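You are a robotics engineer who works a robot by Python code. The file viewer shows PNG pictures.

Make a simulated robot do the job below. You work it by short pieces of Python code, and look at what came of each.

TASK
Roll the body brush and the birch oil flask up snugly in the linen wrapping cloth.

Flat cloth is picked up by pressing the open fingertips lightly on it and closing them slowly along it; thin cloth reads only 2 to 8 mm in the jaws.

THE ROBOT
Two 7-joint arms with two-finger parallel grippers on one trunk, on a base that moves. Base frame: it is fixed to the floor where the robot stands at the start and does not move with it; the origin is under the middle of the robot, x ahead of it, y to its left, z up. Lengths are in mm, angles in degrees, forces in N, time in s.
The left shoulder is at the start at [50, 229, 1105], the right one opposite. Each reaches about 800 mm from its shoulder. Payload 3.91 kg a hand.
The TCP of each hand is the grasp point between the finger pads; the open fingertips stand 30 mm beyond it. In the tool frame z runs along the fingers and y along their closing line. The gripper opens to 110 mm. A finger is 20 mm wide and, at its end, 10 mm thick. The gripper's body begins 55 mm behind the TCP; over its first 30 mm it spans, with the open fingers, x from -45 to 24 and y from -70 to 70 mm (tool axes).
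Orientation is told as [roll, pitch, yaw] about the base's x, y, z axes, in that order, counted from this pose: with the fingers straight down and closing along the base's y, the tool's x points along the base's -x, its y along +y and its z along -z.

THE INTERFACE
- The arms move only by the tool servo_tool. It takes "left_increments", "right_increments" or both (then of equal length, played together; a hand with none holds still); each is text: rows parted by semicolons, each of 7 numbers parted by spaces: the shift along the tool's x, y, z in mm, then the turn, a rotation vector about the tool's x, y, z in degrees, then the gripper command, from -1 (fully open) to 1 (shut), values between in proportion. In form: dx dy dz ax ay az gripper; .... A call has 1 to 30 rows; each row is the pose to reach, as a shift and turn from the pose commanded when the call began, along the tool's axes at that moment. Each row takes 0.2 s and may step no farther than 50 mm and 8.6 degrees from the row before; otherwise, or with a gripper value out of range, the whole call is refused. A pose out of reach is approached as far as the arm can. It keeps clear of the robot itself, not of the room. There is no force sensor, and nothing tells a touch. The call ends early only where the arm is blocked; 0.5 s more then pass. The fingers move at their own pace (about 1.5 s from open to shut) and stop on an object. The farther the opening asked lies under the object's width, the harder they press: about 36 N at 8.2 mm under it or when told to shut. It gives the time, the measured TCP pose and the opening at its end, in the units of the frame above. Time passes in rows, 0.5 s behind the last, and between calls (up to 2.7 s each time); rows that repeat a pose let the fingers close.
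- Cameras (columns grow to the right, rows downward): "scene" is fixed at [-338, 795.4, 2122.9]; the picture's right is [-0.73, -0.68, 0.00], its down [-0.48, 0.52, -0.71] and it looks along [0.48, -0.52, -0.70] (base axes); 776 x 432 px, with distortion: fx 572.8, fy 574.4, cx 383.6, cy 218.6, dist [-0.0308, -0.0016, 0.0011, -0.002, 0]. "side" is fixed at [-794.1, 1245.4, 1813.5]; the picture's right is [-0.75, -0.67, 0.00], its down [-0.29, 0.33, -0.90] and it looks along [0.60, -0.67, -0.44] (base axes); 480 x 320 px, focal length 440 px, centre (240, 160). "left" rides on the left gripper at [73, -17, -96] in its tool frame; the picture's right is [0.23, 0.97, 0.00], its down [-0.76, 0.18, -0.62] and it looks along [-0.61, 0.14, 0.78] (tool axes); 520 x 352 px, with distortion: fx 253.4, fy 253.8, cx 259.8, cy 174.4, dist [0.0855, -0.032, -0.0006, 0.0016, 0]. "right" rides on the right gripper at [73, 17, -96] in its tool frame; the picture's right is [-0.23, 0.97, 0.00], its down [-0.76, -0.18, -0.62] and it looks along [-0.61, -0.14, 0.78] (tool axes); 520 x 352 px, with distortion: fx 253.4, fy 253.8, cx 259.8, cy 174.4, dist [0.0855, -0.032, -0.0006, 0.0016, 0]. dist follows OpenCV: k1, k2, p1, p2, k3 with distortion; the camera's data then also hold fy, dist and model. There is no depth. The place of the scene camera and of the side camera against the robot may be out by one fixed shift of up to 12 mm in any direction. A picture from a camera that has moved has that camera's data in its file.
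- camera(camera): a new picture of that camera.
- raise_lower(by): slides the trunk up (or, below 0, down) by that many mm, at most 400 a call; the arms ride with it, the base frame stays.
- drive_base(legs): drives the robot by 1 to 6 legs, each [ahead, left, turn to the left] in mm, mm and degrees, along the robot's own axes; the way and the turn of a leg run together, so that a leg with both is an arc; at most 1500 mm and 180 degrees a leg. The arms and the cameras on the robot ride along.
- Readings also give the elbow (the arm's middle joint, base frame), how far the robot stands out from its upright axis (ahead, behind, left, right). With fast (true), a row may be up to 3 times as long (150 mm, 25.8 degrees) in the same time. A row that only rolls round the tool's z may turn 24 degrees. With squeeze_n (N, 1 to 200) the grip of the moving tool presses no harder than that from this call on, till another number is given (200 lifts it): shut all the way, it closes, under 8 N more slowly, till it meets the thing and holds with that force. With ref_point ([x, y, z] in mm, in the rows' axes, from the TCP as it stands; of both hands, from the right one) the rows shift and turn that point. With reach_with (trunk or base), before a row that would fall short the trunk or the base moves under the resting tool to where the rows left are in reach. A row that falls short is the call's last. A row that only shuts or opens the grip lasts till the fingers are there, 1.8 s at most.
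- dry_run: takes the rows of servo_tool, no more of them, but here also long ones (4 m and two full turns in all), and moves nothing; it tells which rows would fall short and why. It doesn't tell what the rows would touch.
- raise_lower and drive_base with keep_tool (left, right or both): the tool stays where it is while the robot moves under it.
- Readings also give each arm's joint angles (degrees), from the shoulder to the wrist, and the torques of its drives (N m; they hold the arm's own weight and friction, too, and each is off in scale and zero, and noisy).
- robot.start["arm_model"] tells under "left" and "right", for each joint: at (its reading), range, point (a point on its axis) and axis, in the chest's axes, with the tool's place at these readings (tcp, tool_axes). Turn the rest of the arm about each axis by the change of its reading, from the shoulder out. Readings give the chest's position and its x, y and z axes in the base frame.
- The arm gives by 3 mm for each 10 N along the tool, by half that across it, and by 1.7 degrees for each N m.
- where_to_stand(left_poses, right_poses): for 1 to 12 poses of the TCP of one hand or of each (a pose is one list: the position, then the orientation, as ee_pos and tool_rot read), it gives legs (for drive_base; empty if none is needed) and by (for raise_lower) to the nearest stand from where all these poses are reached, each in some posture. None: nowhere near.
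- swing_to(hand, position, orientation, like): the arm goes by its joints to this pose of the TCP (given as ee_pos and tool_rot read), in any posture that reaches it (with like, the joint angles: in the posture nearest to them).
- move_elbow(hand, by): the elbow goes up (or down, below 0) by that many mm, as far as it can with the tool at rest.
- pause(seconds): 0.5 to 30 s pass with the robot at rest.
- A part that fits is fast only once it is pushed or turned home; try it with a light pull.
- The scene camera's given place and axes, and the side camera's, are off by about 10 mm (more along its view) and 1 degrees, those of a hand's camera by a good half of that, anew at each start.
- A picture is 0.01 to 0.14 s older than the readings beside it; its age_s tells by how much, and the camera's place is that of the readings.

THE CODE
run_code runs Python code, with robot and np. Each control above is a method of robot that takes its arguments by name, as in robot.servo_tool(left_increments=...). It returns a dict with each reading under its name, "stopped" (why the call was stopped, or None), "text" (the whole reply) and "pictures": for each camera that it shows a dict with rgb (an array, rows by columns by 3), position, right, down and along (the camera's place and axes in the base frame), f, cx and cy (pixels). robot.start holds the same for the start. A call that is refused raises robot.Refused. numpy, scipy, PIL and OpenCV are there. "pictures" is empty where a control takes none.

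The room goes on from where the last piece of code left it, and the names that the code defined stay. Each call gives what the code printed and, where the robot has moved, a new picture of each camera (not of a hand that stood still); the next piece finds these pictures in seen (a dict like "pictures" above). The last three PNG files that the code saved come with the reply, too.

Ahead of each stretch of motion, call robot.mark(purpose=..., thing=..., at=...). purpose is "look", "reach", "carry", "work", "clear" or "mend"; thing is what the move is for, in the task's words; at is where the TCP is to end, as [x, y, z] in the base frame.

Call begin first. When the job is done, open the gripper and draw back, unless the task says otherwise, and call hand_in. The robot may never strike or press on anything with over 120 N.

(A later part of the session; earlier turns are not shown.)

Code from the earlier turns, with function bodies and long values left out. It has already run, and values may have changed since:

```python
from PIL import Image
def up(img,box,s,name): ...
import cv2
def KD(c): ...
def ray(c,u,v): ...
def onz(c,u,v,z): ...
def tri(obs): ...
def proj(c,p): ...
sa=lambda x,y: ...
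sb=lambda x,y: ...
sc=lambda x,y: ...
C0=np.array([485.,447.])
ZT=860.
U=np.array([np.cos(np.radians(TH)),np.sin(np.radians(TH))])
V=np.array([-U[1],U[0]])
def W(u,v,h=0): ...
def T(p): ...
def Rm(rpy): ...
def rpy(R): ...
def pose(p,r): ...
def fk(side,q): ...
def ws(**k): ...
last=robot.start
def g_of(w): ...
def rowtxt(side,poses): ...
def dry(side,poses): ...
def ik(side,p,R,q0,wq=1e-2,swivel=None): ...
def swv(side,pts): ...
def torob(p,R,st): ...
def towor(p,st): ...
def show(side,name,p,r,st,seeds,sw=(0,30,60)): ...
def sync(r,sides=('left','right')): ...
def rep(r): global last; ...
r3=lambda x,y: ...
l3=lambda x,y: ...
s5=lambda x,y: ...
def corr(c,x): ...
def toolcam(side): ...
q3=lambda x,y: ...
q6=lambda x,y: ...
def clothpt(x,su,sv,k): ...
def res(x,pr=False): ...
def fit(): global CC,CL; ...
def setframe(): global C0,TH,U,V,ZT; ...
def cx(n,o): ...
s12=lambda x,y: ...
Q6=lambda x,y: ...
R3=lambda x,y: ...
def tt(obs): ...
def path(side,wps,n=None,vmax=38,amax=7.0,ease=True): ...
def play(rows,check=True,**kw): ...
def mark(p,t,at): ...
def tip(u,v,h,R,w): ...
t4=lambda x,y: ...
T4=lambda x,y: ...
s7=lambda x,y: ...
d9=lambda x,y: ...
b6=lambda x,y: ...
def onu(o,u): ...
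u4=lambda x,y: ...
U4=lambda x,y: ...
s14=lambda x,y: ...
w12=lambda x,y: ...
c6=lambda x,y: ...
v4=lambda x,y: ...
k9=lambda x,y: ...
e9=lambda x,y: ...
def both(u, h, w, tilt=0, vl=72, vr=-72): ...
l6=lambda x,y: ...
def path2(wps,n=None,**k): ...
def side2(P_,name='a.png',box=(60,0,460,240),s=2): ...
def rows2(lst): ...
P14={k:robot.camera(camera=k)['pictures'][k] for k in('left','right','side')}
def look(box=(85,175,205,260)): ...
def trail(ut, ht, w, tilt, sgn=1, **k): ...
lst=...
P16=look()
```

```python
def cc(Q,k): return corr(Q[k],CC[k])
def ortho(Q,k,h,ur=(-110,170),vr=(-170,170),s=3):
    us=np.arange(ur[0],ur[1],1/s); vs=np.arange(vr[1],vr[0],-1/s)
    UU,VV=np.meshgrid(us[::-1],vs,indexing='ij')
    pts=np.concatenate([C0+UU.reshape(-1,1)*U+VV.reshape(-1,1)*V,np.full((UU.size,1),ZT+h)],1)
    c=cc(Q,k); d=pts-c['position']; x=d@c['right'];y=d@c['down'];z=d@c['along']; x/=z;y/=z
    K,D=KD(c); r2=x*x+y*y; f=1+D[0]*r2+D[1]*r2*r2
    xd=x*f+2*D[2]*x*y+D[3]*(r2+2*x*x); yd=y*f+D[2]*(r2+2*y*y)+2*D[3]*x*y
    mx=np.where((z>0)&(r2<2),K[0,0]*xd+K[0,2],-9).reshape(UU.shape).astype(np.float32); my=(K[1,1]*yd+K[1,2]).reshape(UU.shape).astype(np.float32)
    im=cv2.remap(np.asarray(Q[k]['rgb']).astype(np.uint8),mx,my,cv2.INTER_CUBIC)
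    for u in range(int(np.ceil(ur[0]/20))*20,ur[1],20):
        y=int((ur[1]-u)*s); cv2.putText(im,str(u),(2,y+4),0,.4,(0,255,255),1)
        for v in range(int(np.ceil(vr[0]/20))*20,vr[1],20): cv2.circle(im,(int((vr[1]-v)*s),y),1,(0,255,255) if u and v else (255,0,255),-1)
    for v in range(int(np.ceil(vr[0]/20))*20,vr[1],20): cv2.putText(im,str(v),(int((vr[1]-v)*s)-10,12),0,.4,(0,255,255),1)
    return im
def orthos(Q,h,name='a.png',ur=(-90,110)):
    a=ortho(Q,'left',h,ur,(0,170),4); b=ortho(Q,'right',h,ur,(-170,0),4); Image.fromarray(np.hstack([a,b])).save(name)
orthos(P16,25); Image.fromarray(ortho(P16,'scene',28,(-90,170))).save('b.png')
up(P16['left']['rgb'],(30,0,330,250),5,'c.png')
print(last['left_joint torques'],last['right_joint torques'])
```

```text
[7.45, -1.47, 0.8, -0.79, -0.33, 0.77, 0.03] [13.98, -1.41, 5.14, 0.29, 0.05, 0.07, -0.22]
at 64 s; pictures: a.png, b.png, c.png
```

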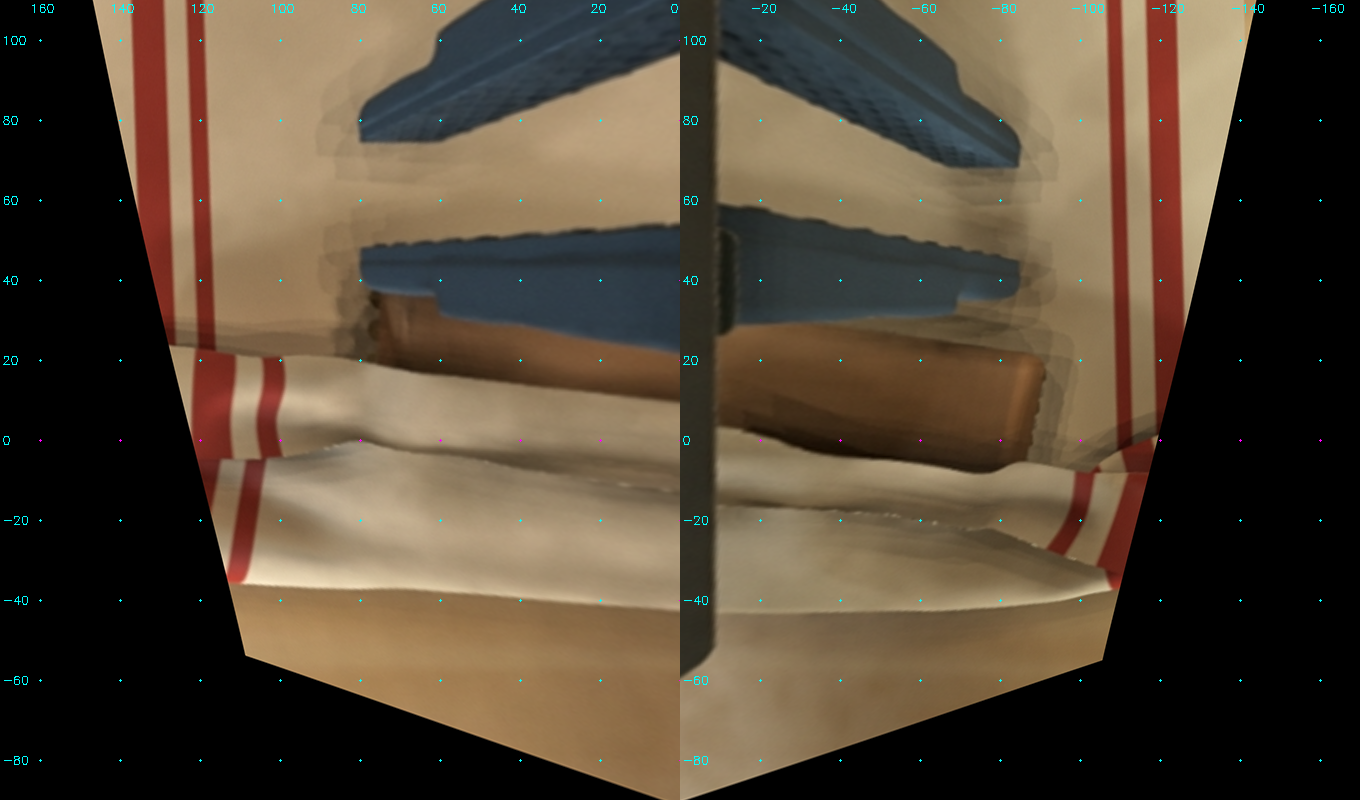

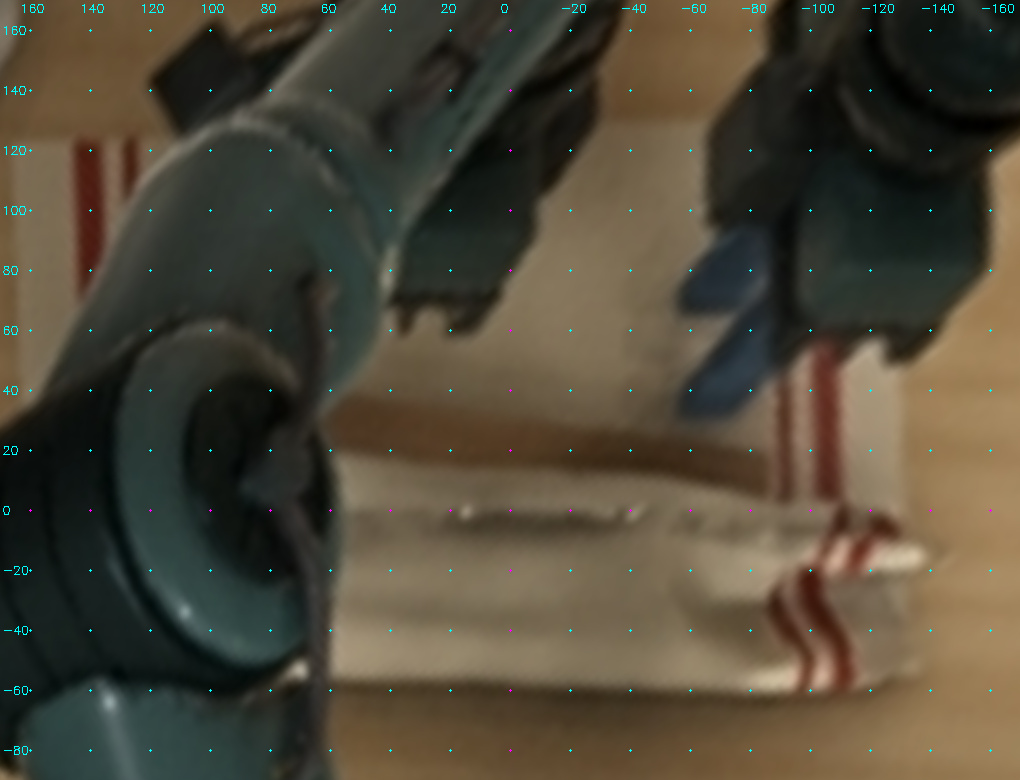

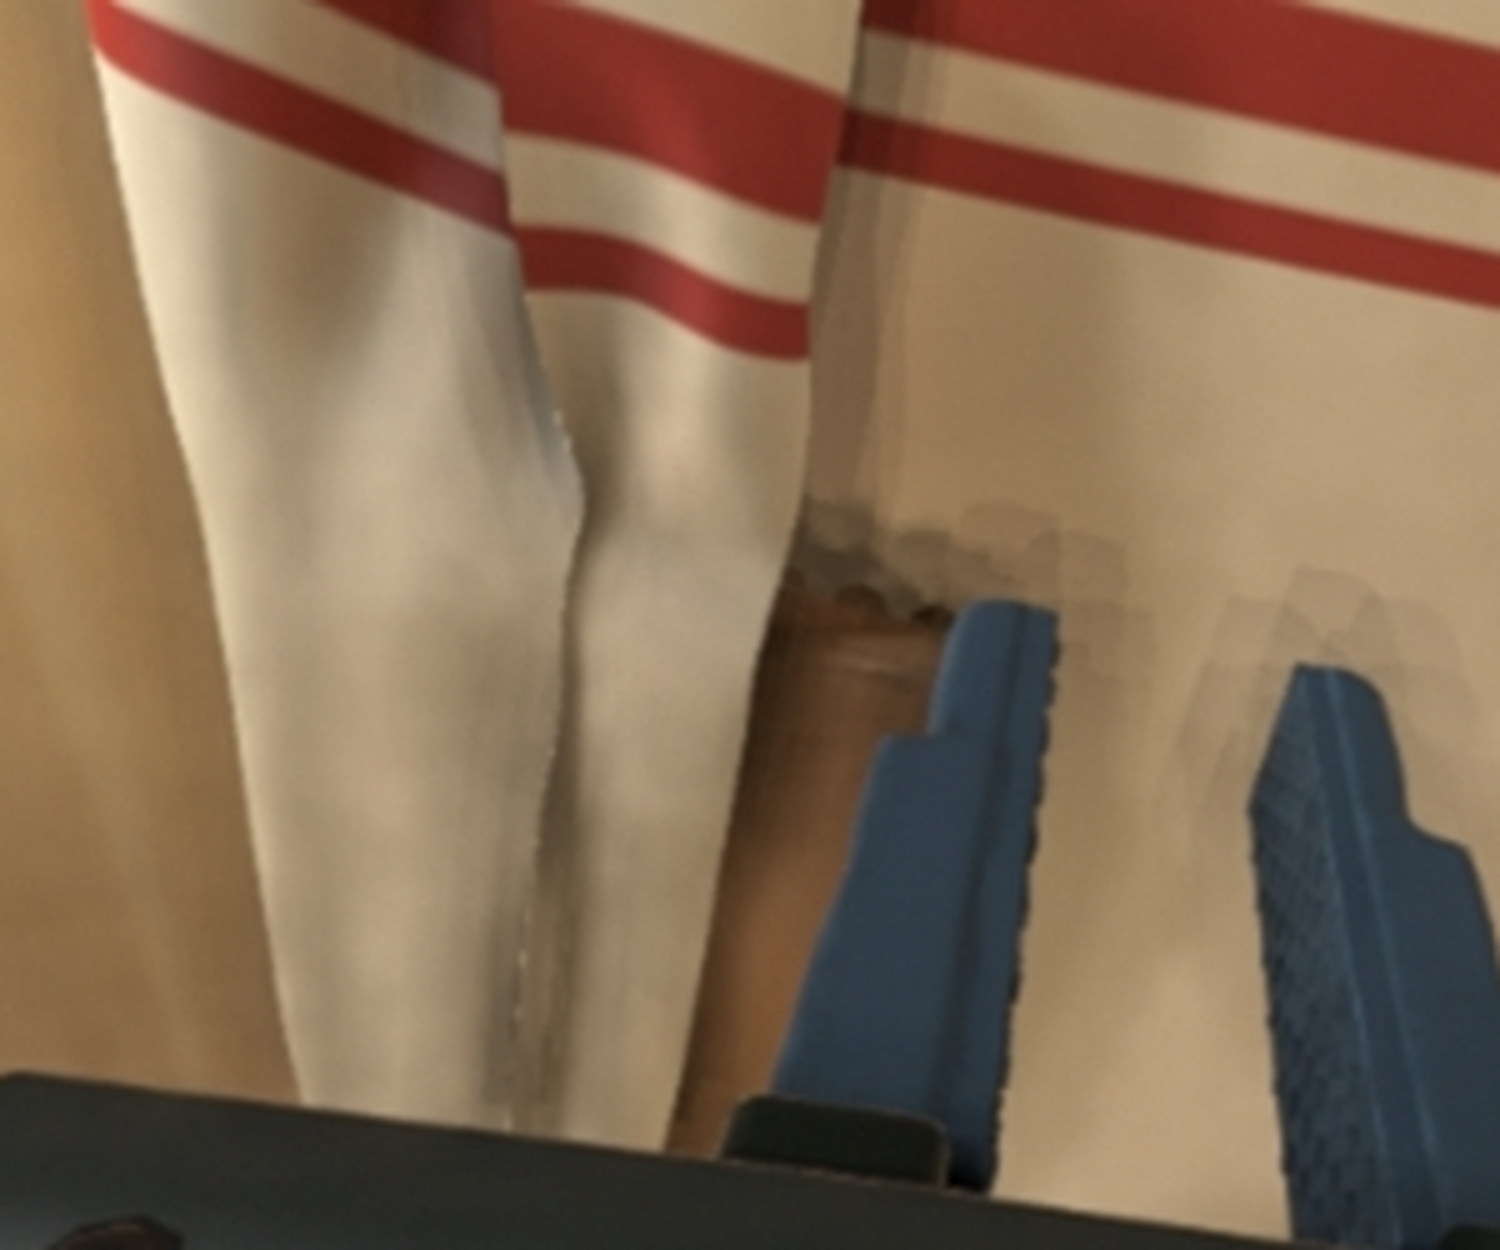

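```python
orthos(P16,1,'a.png',(0,170)); Image.fromarray(ortho(P16,'scene',1,(-90,170))).save('b.png')
up(P16['right']['rgb'],(270,0,520,230),6,'c.png')
```

```text
at 64 s; pictures: a.png, b.png, c.png
```

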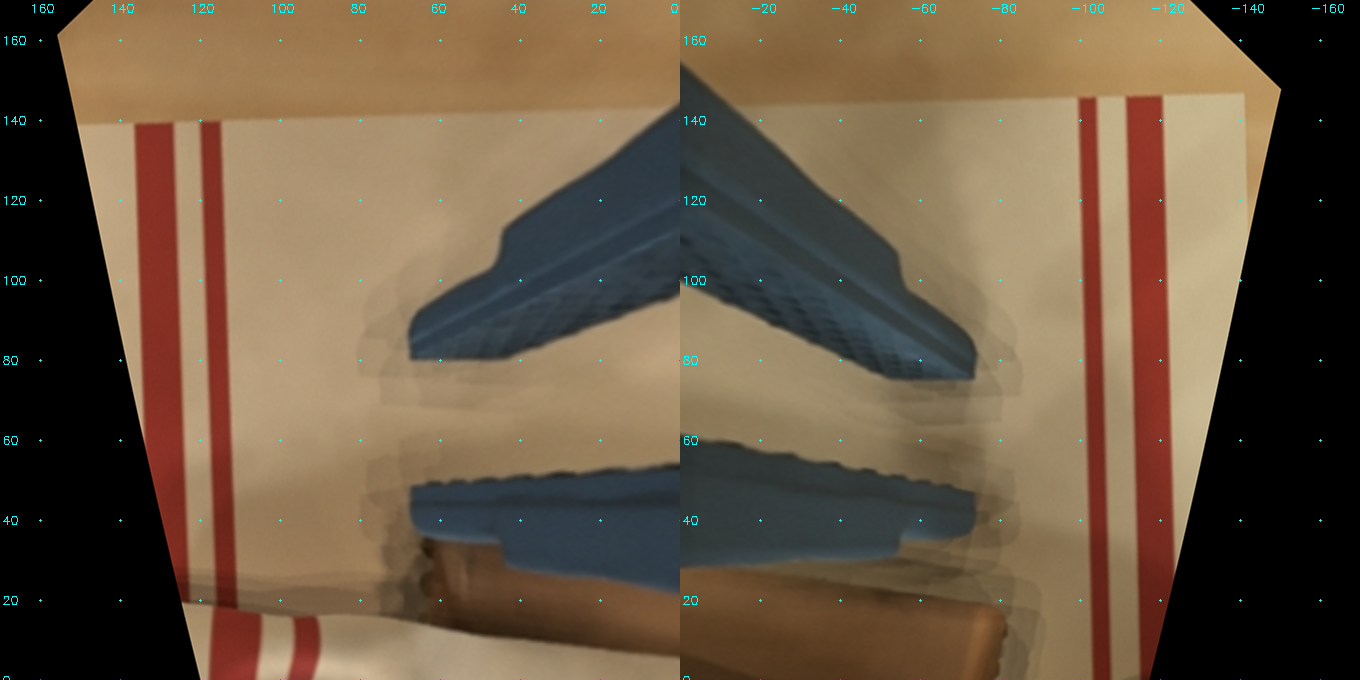

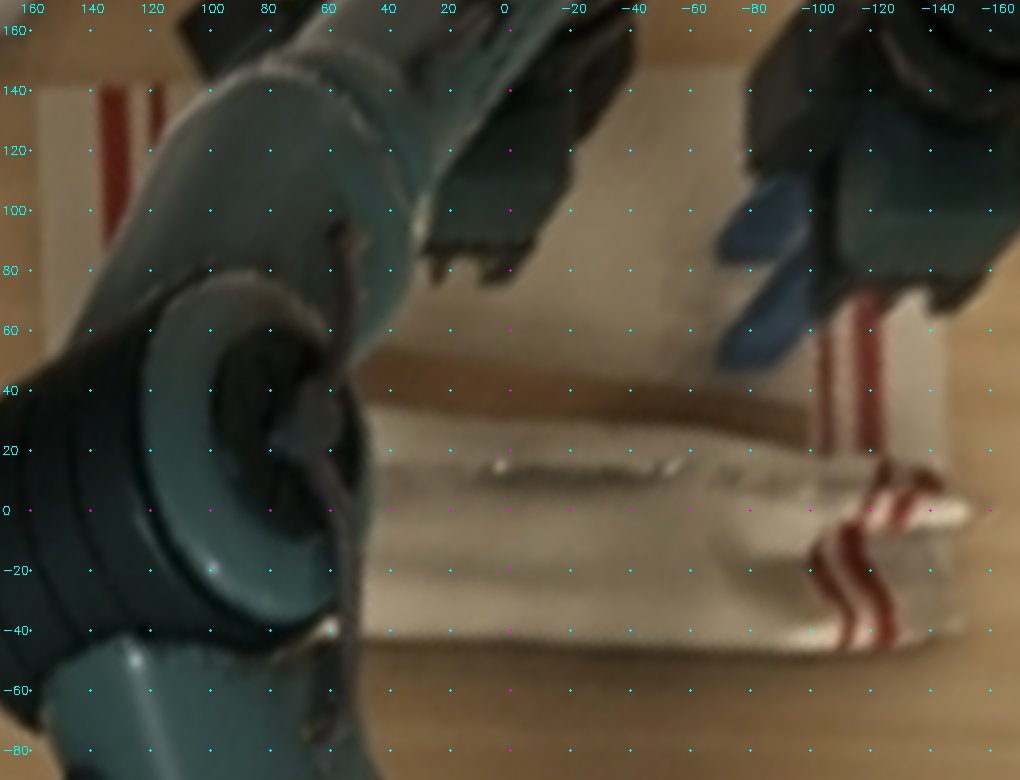

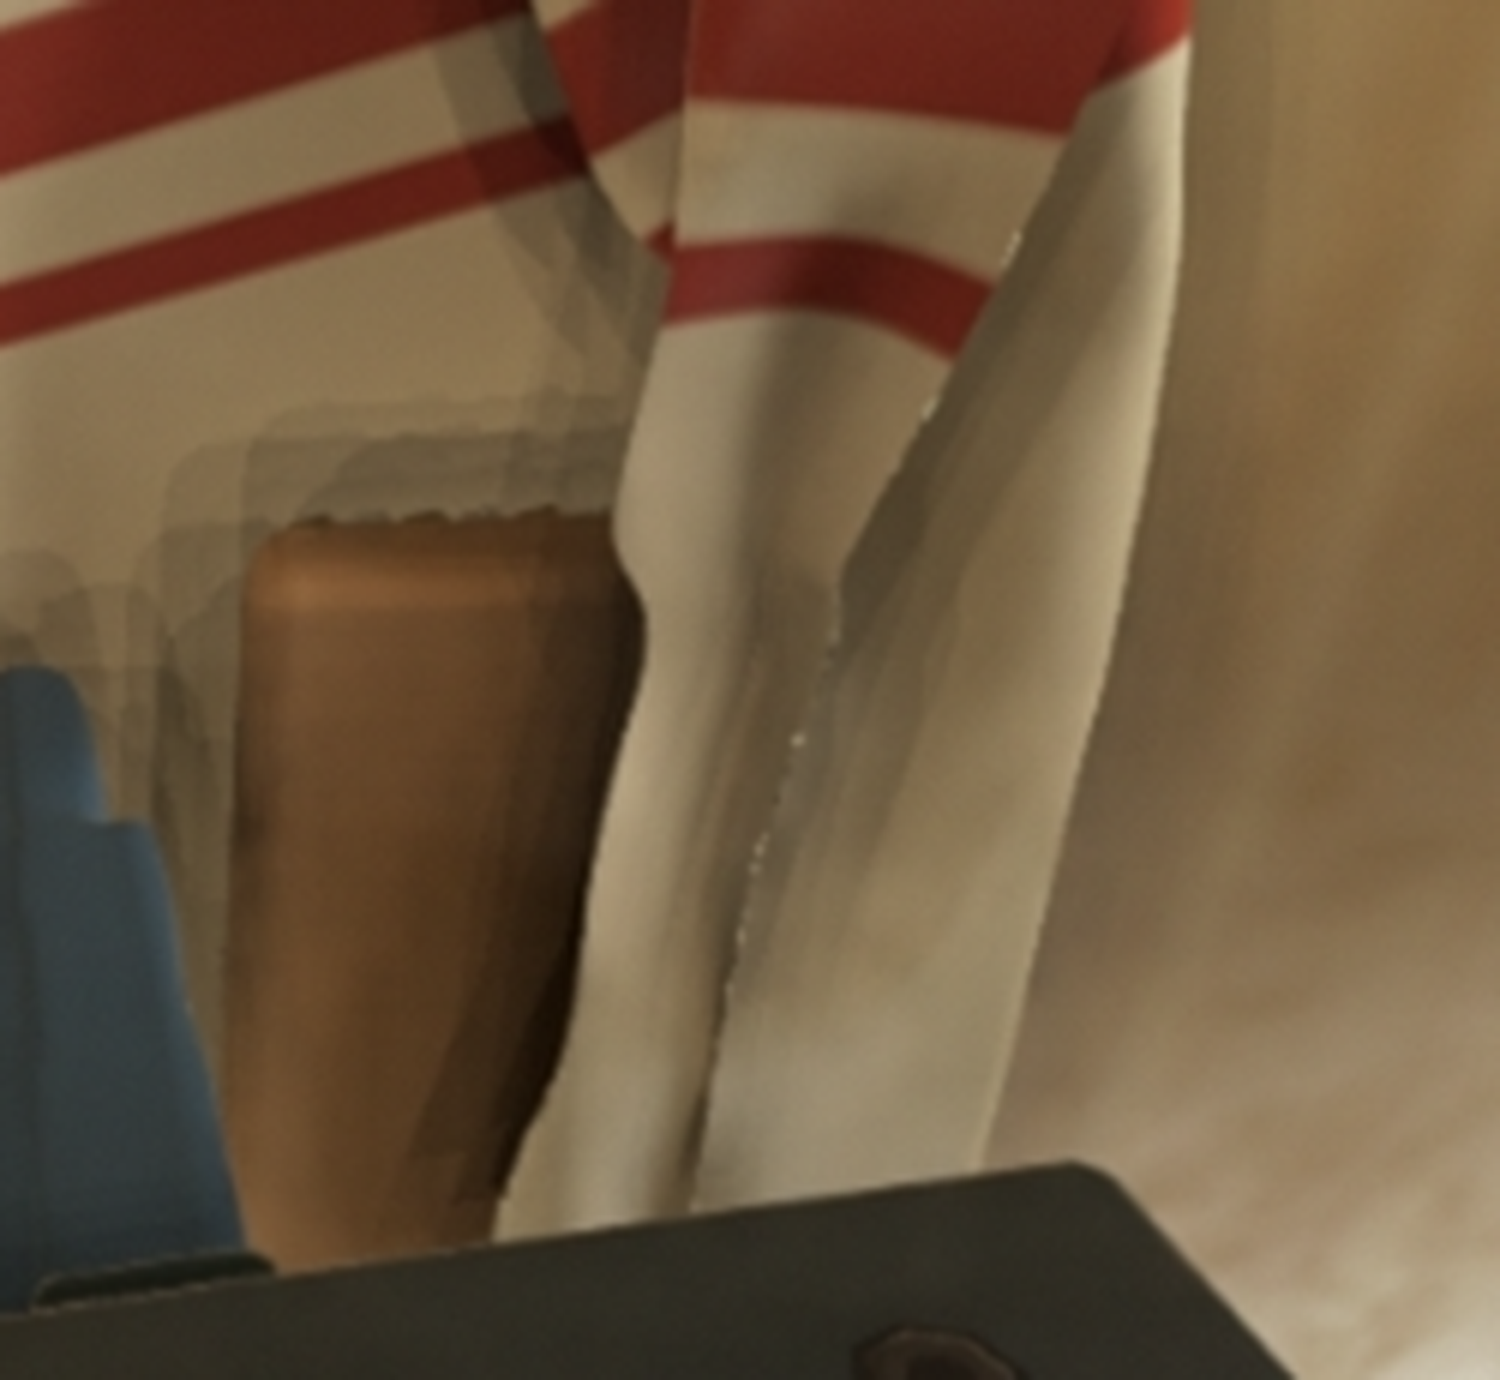

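```python
mark('mend','body brush',both(49,11,24,vl=55)['left'][0])
def LR(l,r_): return {'left':l['left'],'right':r_['right']}
lw=[(60,31,71),(66,33,68),(72,28,62),(73,18,57),(71,11,55),(64,11,55),(58,11,55),(53,11,55),(48.5,11,55)]
rw=[(60,17),(60,16),(59,15),(58,14),(56,13),(54,12),(52,12),(51,12),(50,12)]
lst=[LR(both(u,h,24,vl=v),both(ur,hr,24)) for (u,h,v),(ur,hr) in zip(lw,rw)]
r=play(rows2(lst))
P17=look(); orthos(P17,28,'b.png')
```

```text
t 66.9 stopped None base [52.2, 211.9, 22.9] out [602.0, 295.0, 372.0, 341.0] chest [52.3, 211.3, 1104.9]
  left [515.2, 508.5, 888.5] [-0.2, -0.1, -75.7] w 24.2 uvh [49.3 52.8 40.9] elbow [-179.  226.  323.] q [104.9, 16.0, -120.3, 73.7, 112.5, -70.2, -48.9]
  right [546.3, 388.3, 888.5] [0.1, 0.2, 104.4] w 24.0 uvh [ 49.6 -71.3  40.9] elbow [ -78. -332.  300.] q [99.0, 11.1, -109.4, 72.9, 104.1, -76.3, -22.8]
  dev left [ 1.3 -1.9 -0.1]
  dev right [-0.6  0.5 -1.1]
at 68 s; pictures: scene, right, left, side, a.png, c.png, b.png
```

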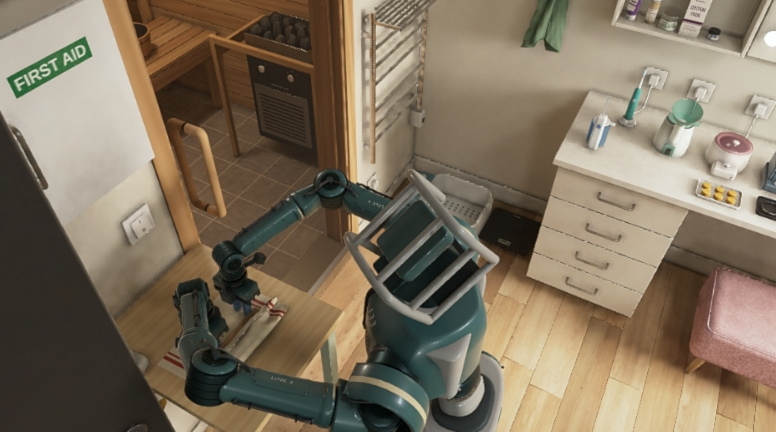

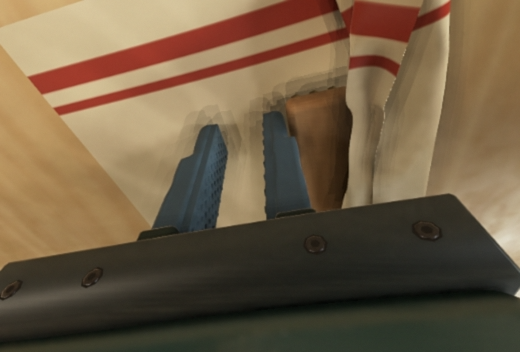

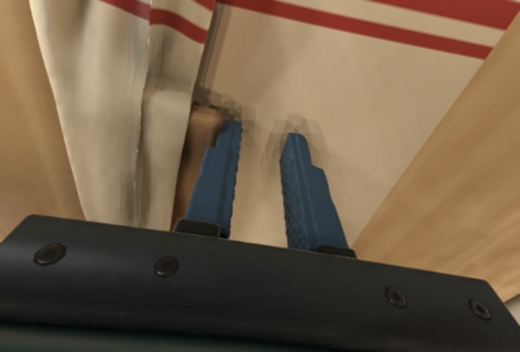

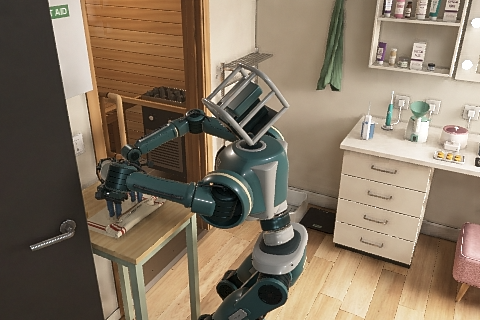

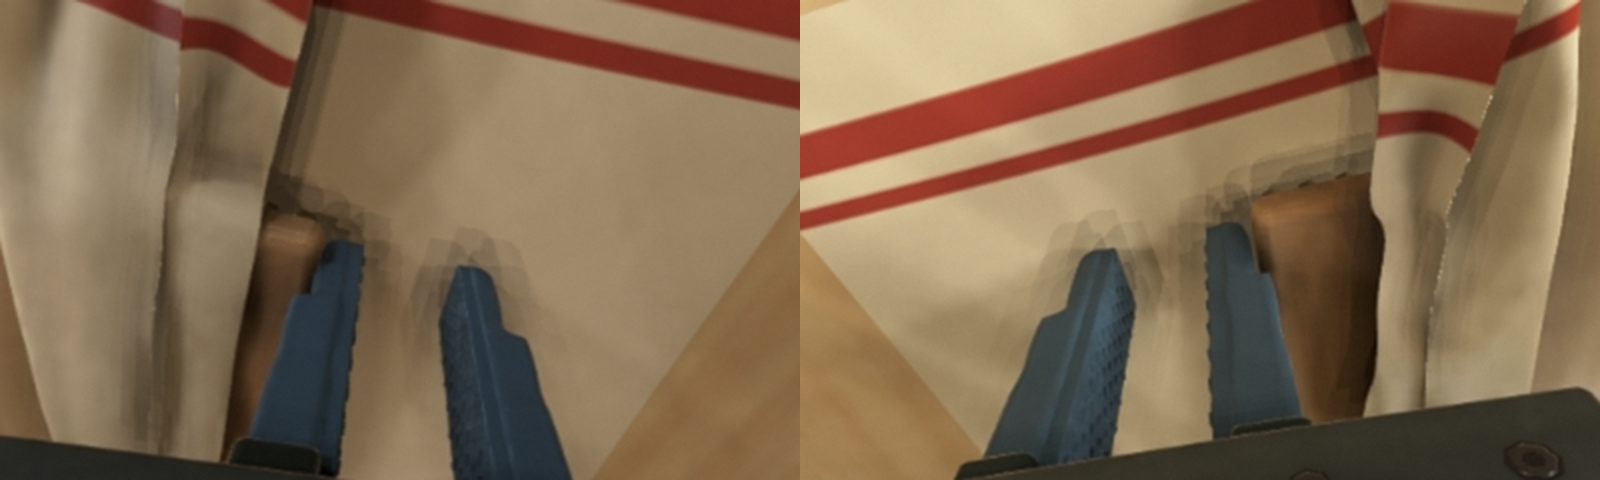

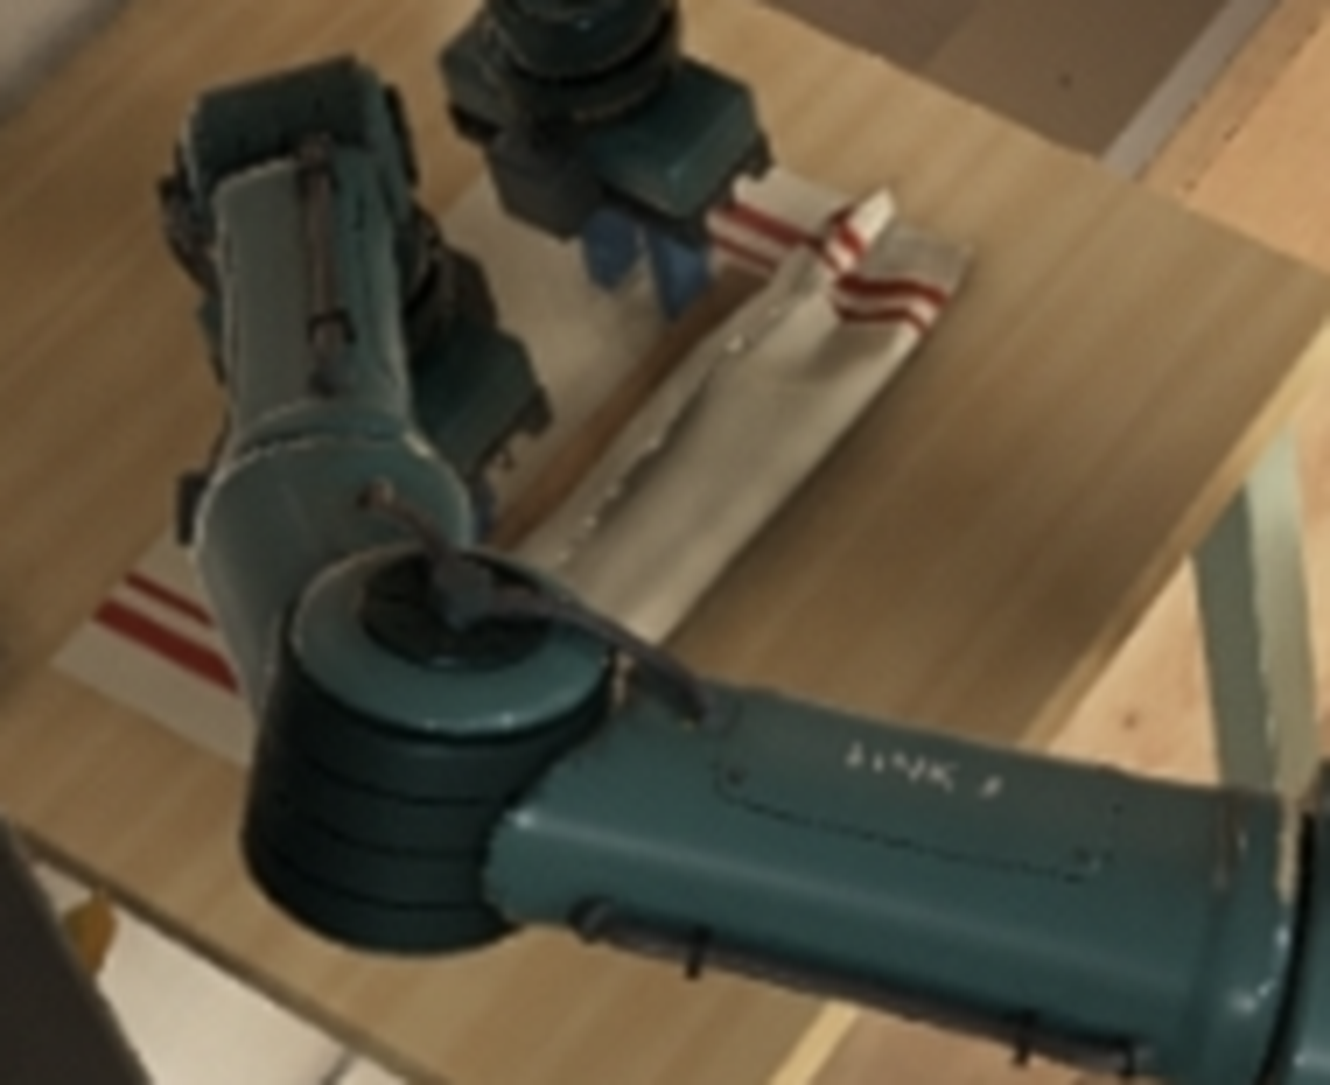

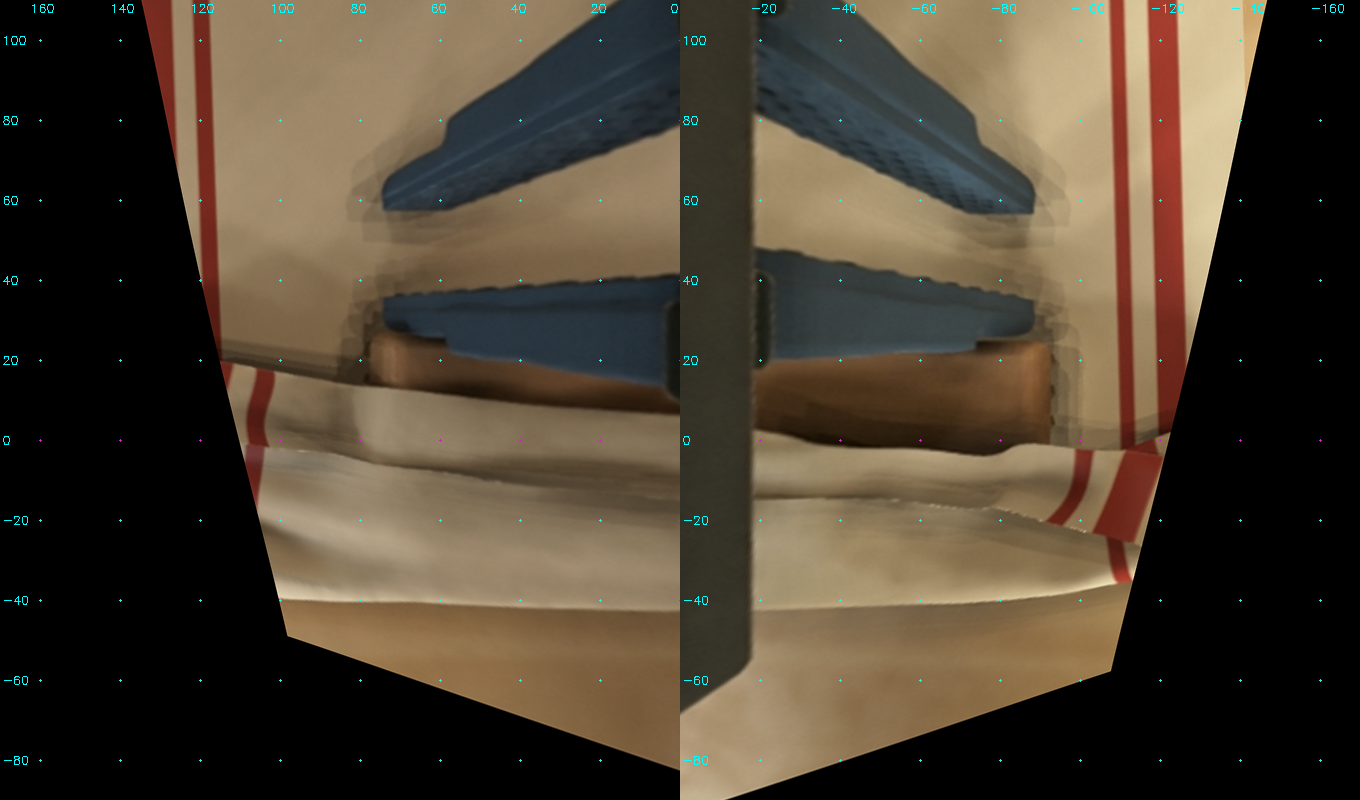

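```python
mark('mend','linen wrapping cloth',both(-5,58,44,vl=60,vr=-62)['left'][0])
r=play(path2([both(53,30,28,vl=56,vr=-70),both(42,58,36,vl=58,vr=-66),both(-5,62,44,vl=60,vr=-62)],n=7))
P18=look(); orthos(P18,34,'b.png')
```

```text
t 70.0 stopped None base [52.2, 211.9, 22.9] out [548.0, 295.0, 409.0, 346.0] chest [51.8, 212.5, 1105.6]
  left [461.7, 500.8, 937.8] [0.2, -0.1, -75.6] w 43.8 uvh [-4.4 58.6 90.2] elbow [-208.  264.  372.] q [114.6, 23.6, -120.4, 91.1, 113.3, -71.0, -41.0]
  right [491.6, 383.2, 939.7] [-0.1, 0.1, 104.3] w 43.6 uvh [ -4.7 -62.7  92.1] elbow [ -88. -348.  342.] q [106.6, 13.2, -107.7, 86.1, 107.3, -78.0, -12.6]
  dev left [ 0.9 -1.2 -1.8]
  dev right [ 0.5 -0.6  0.1]
at 70 s; pictures: scene, right, left, side, a.png, c.png, b.png
```

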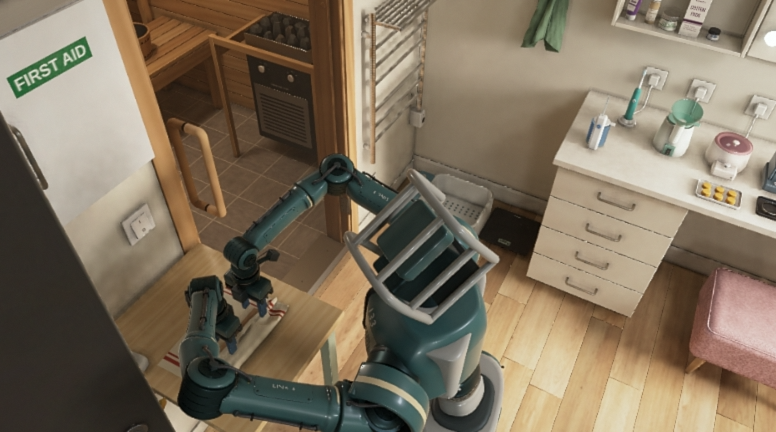

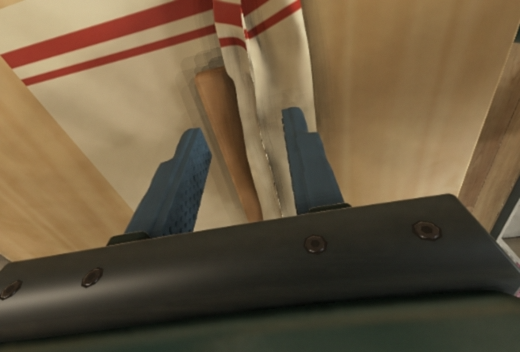

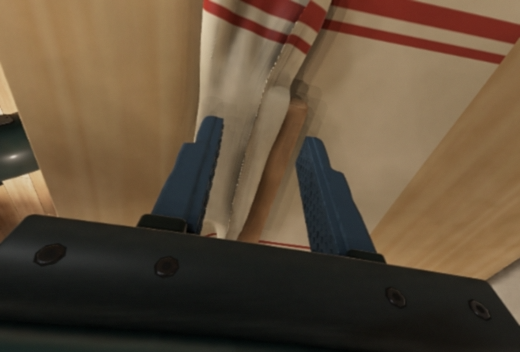

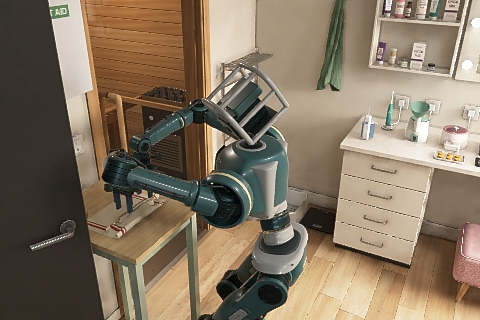

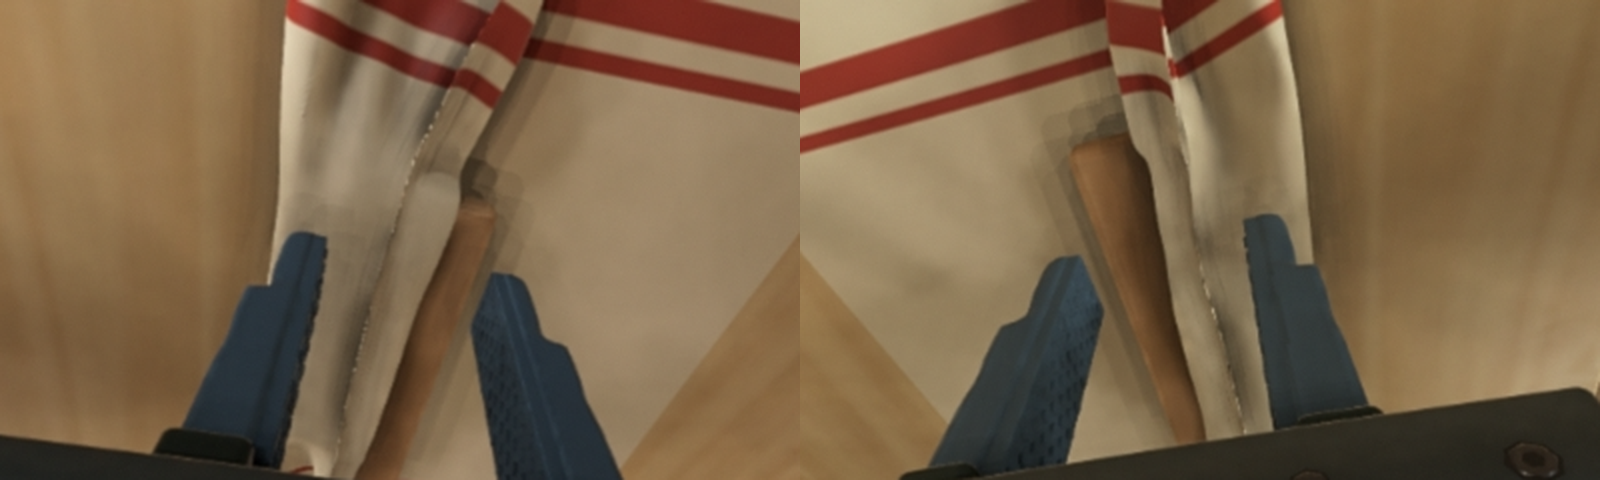

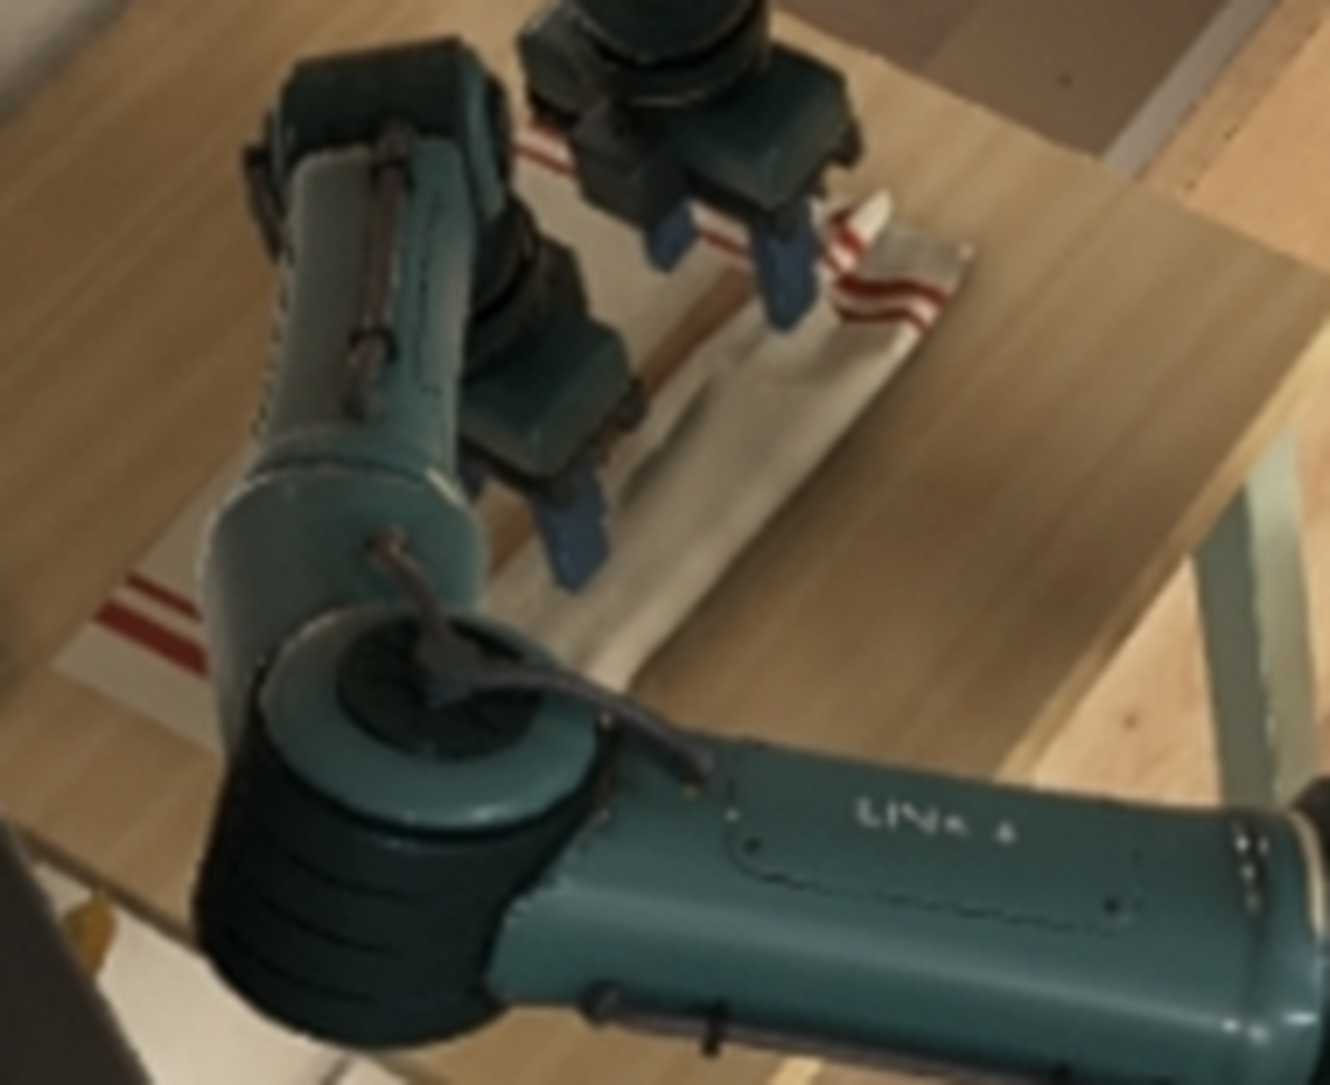

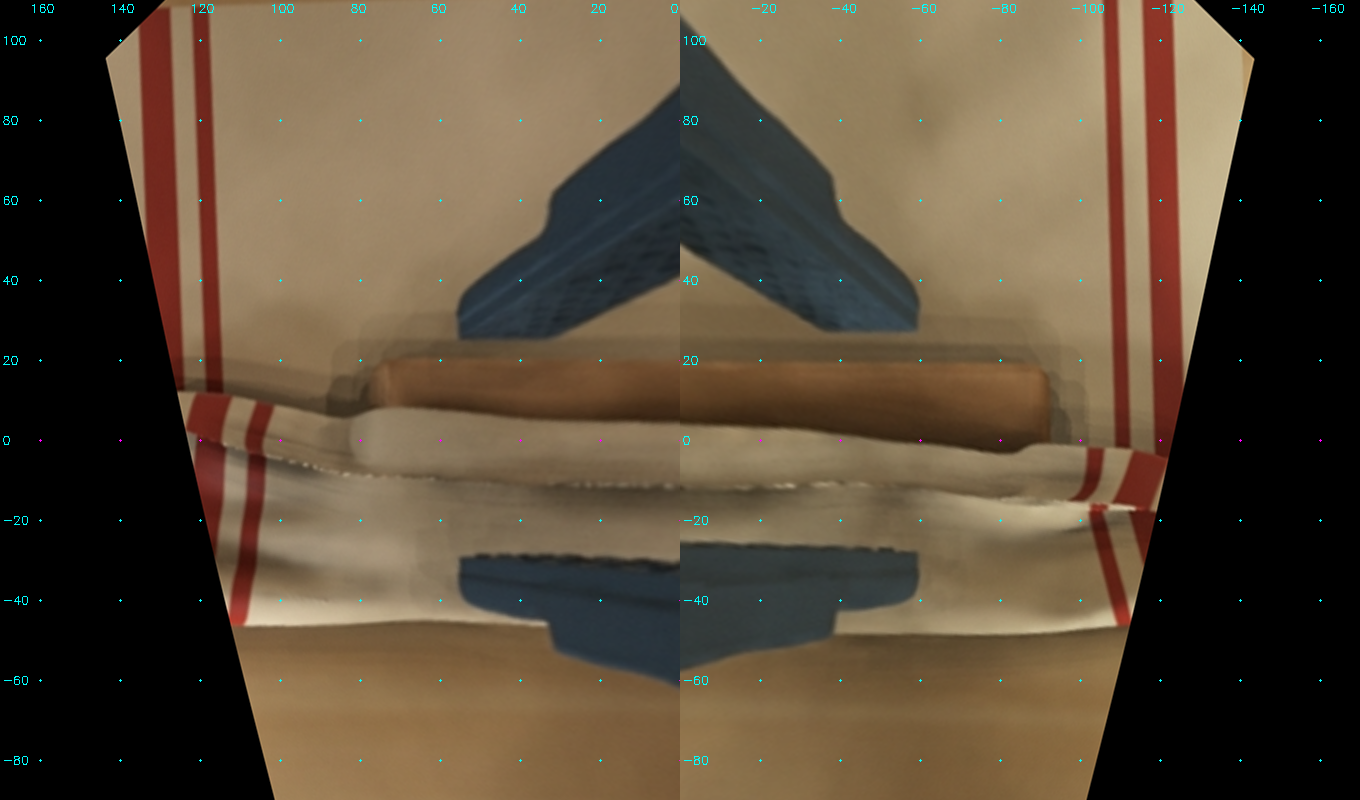

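```python
def rear(ul,hl,ur,hr,w,tilt=0,vl=62,vr=-62): return LR(trail(ul,hl,w,tilt,vl=vl),trail(ur,hr,w,tilt,vr=vr))
lst=[rear(-25,52,-26,50,48),rear(-22,40,-24,37,53),rear(-19,31,-22,28,56),rear(-15,28.5,-18,26,56),rear(-10,28.5,-13,26,56),rear(-6,29,-9,27,56),rear(-4,33,-7,31,56),rear(-2,38,-5,36,56),rear(1,42,-2,40,56)]
r=play(rows2(lst))
def look2(h=34,ur=(-70,70)):
    Q={k:robot.camera(camera=k)['pictures'][k] for k in('left','right','side','scene')}
    side2(Q,box=(130,0,396,240),s=3); up(Q['side']['rgb'],(85,180,185,250),13,'b.png'); up(Q['scene']['rgb'],(190,270,320,400),9,'c.png'); return Q
P19=look2()
```

```text
t 72.5 stopped None base [52.2, 211.9, 22.9] out [582.0, 295.0, 392.0, 340.0] chest [51.0, 212.1, 1106.2]
  left [492.8, 511.9, 919.7] [0.0, 0.0, -75.6] w 55.8 uvh [28.4 61.7 72.1] elbow [-194.  246.  351.] q [110.2, 19.9, -120.7, 81.1, 113.7, -71.0, -46.6]
  right [520.0, 390.0, 917.2] [-0.1, 0.1, 104.3] w 55.6 uvh [ 24.5 -63.2  69.6] elbow [ -86. -333.  321.] q [102.9, 11.4, -108.9, 78.6, 105.9, -77.0, -17.9]
  dev left [-0.5 -0.4  0.1]
  dev right [-1.1 -1.5 -0.4]
at 73 s; pictures: scene, right, left, side, a.png, b.png, c.png
```

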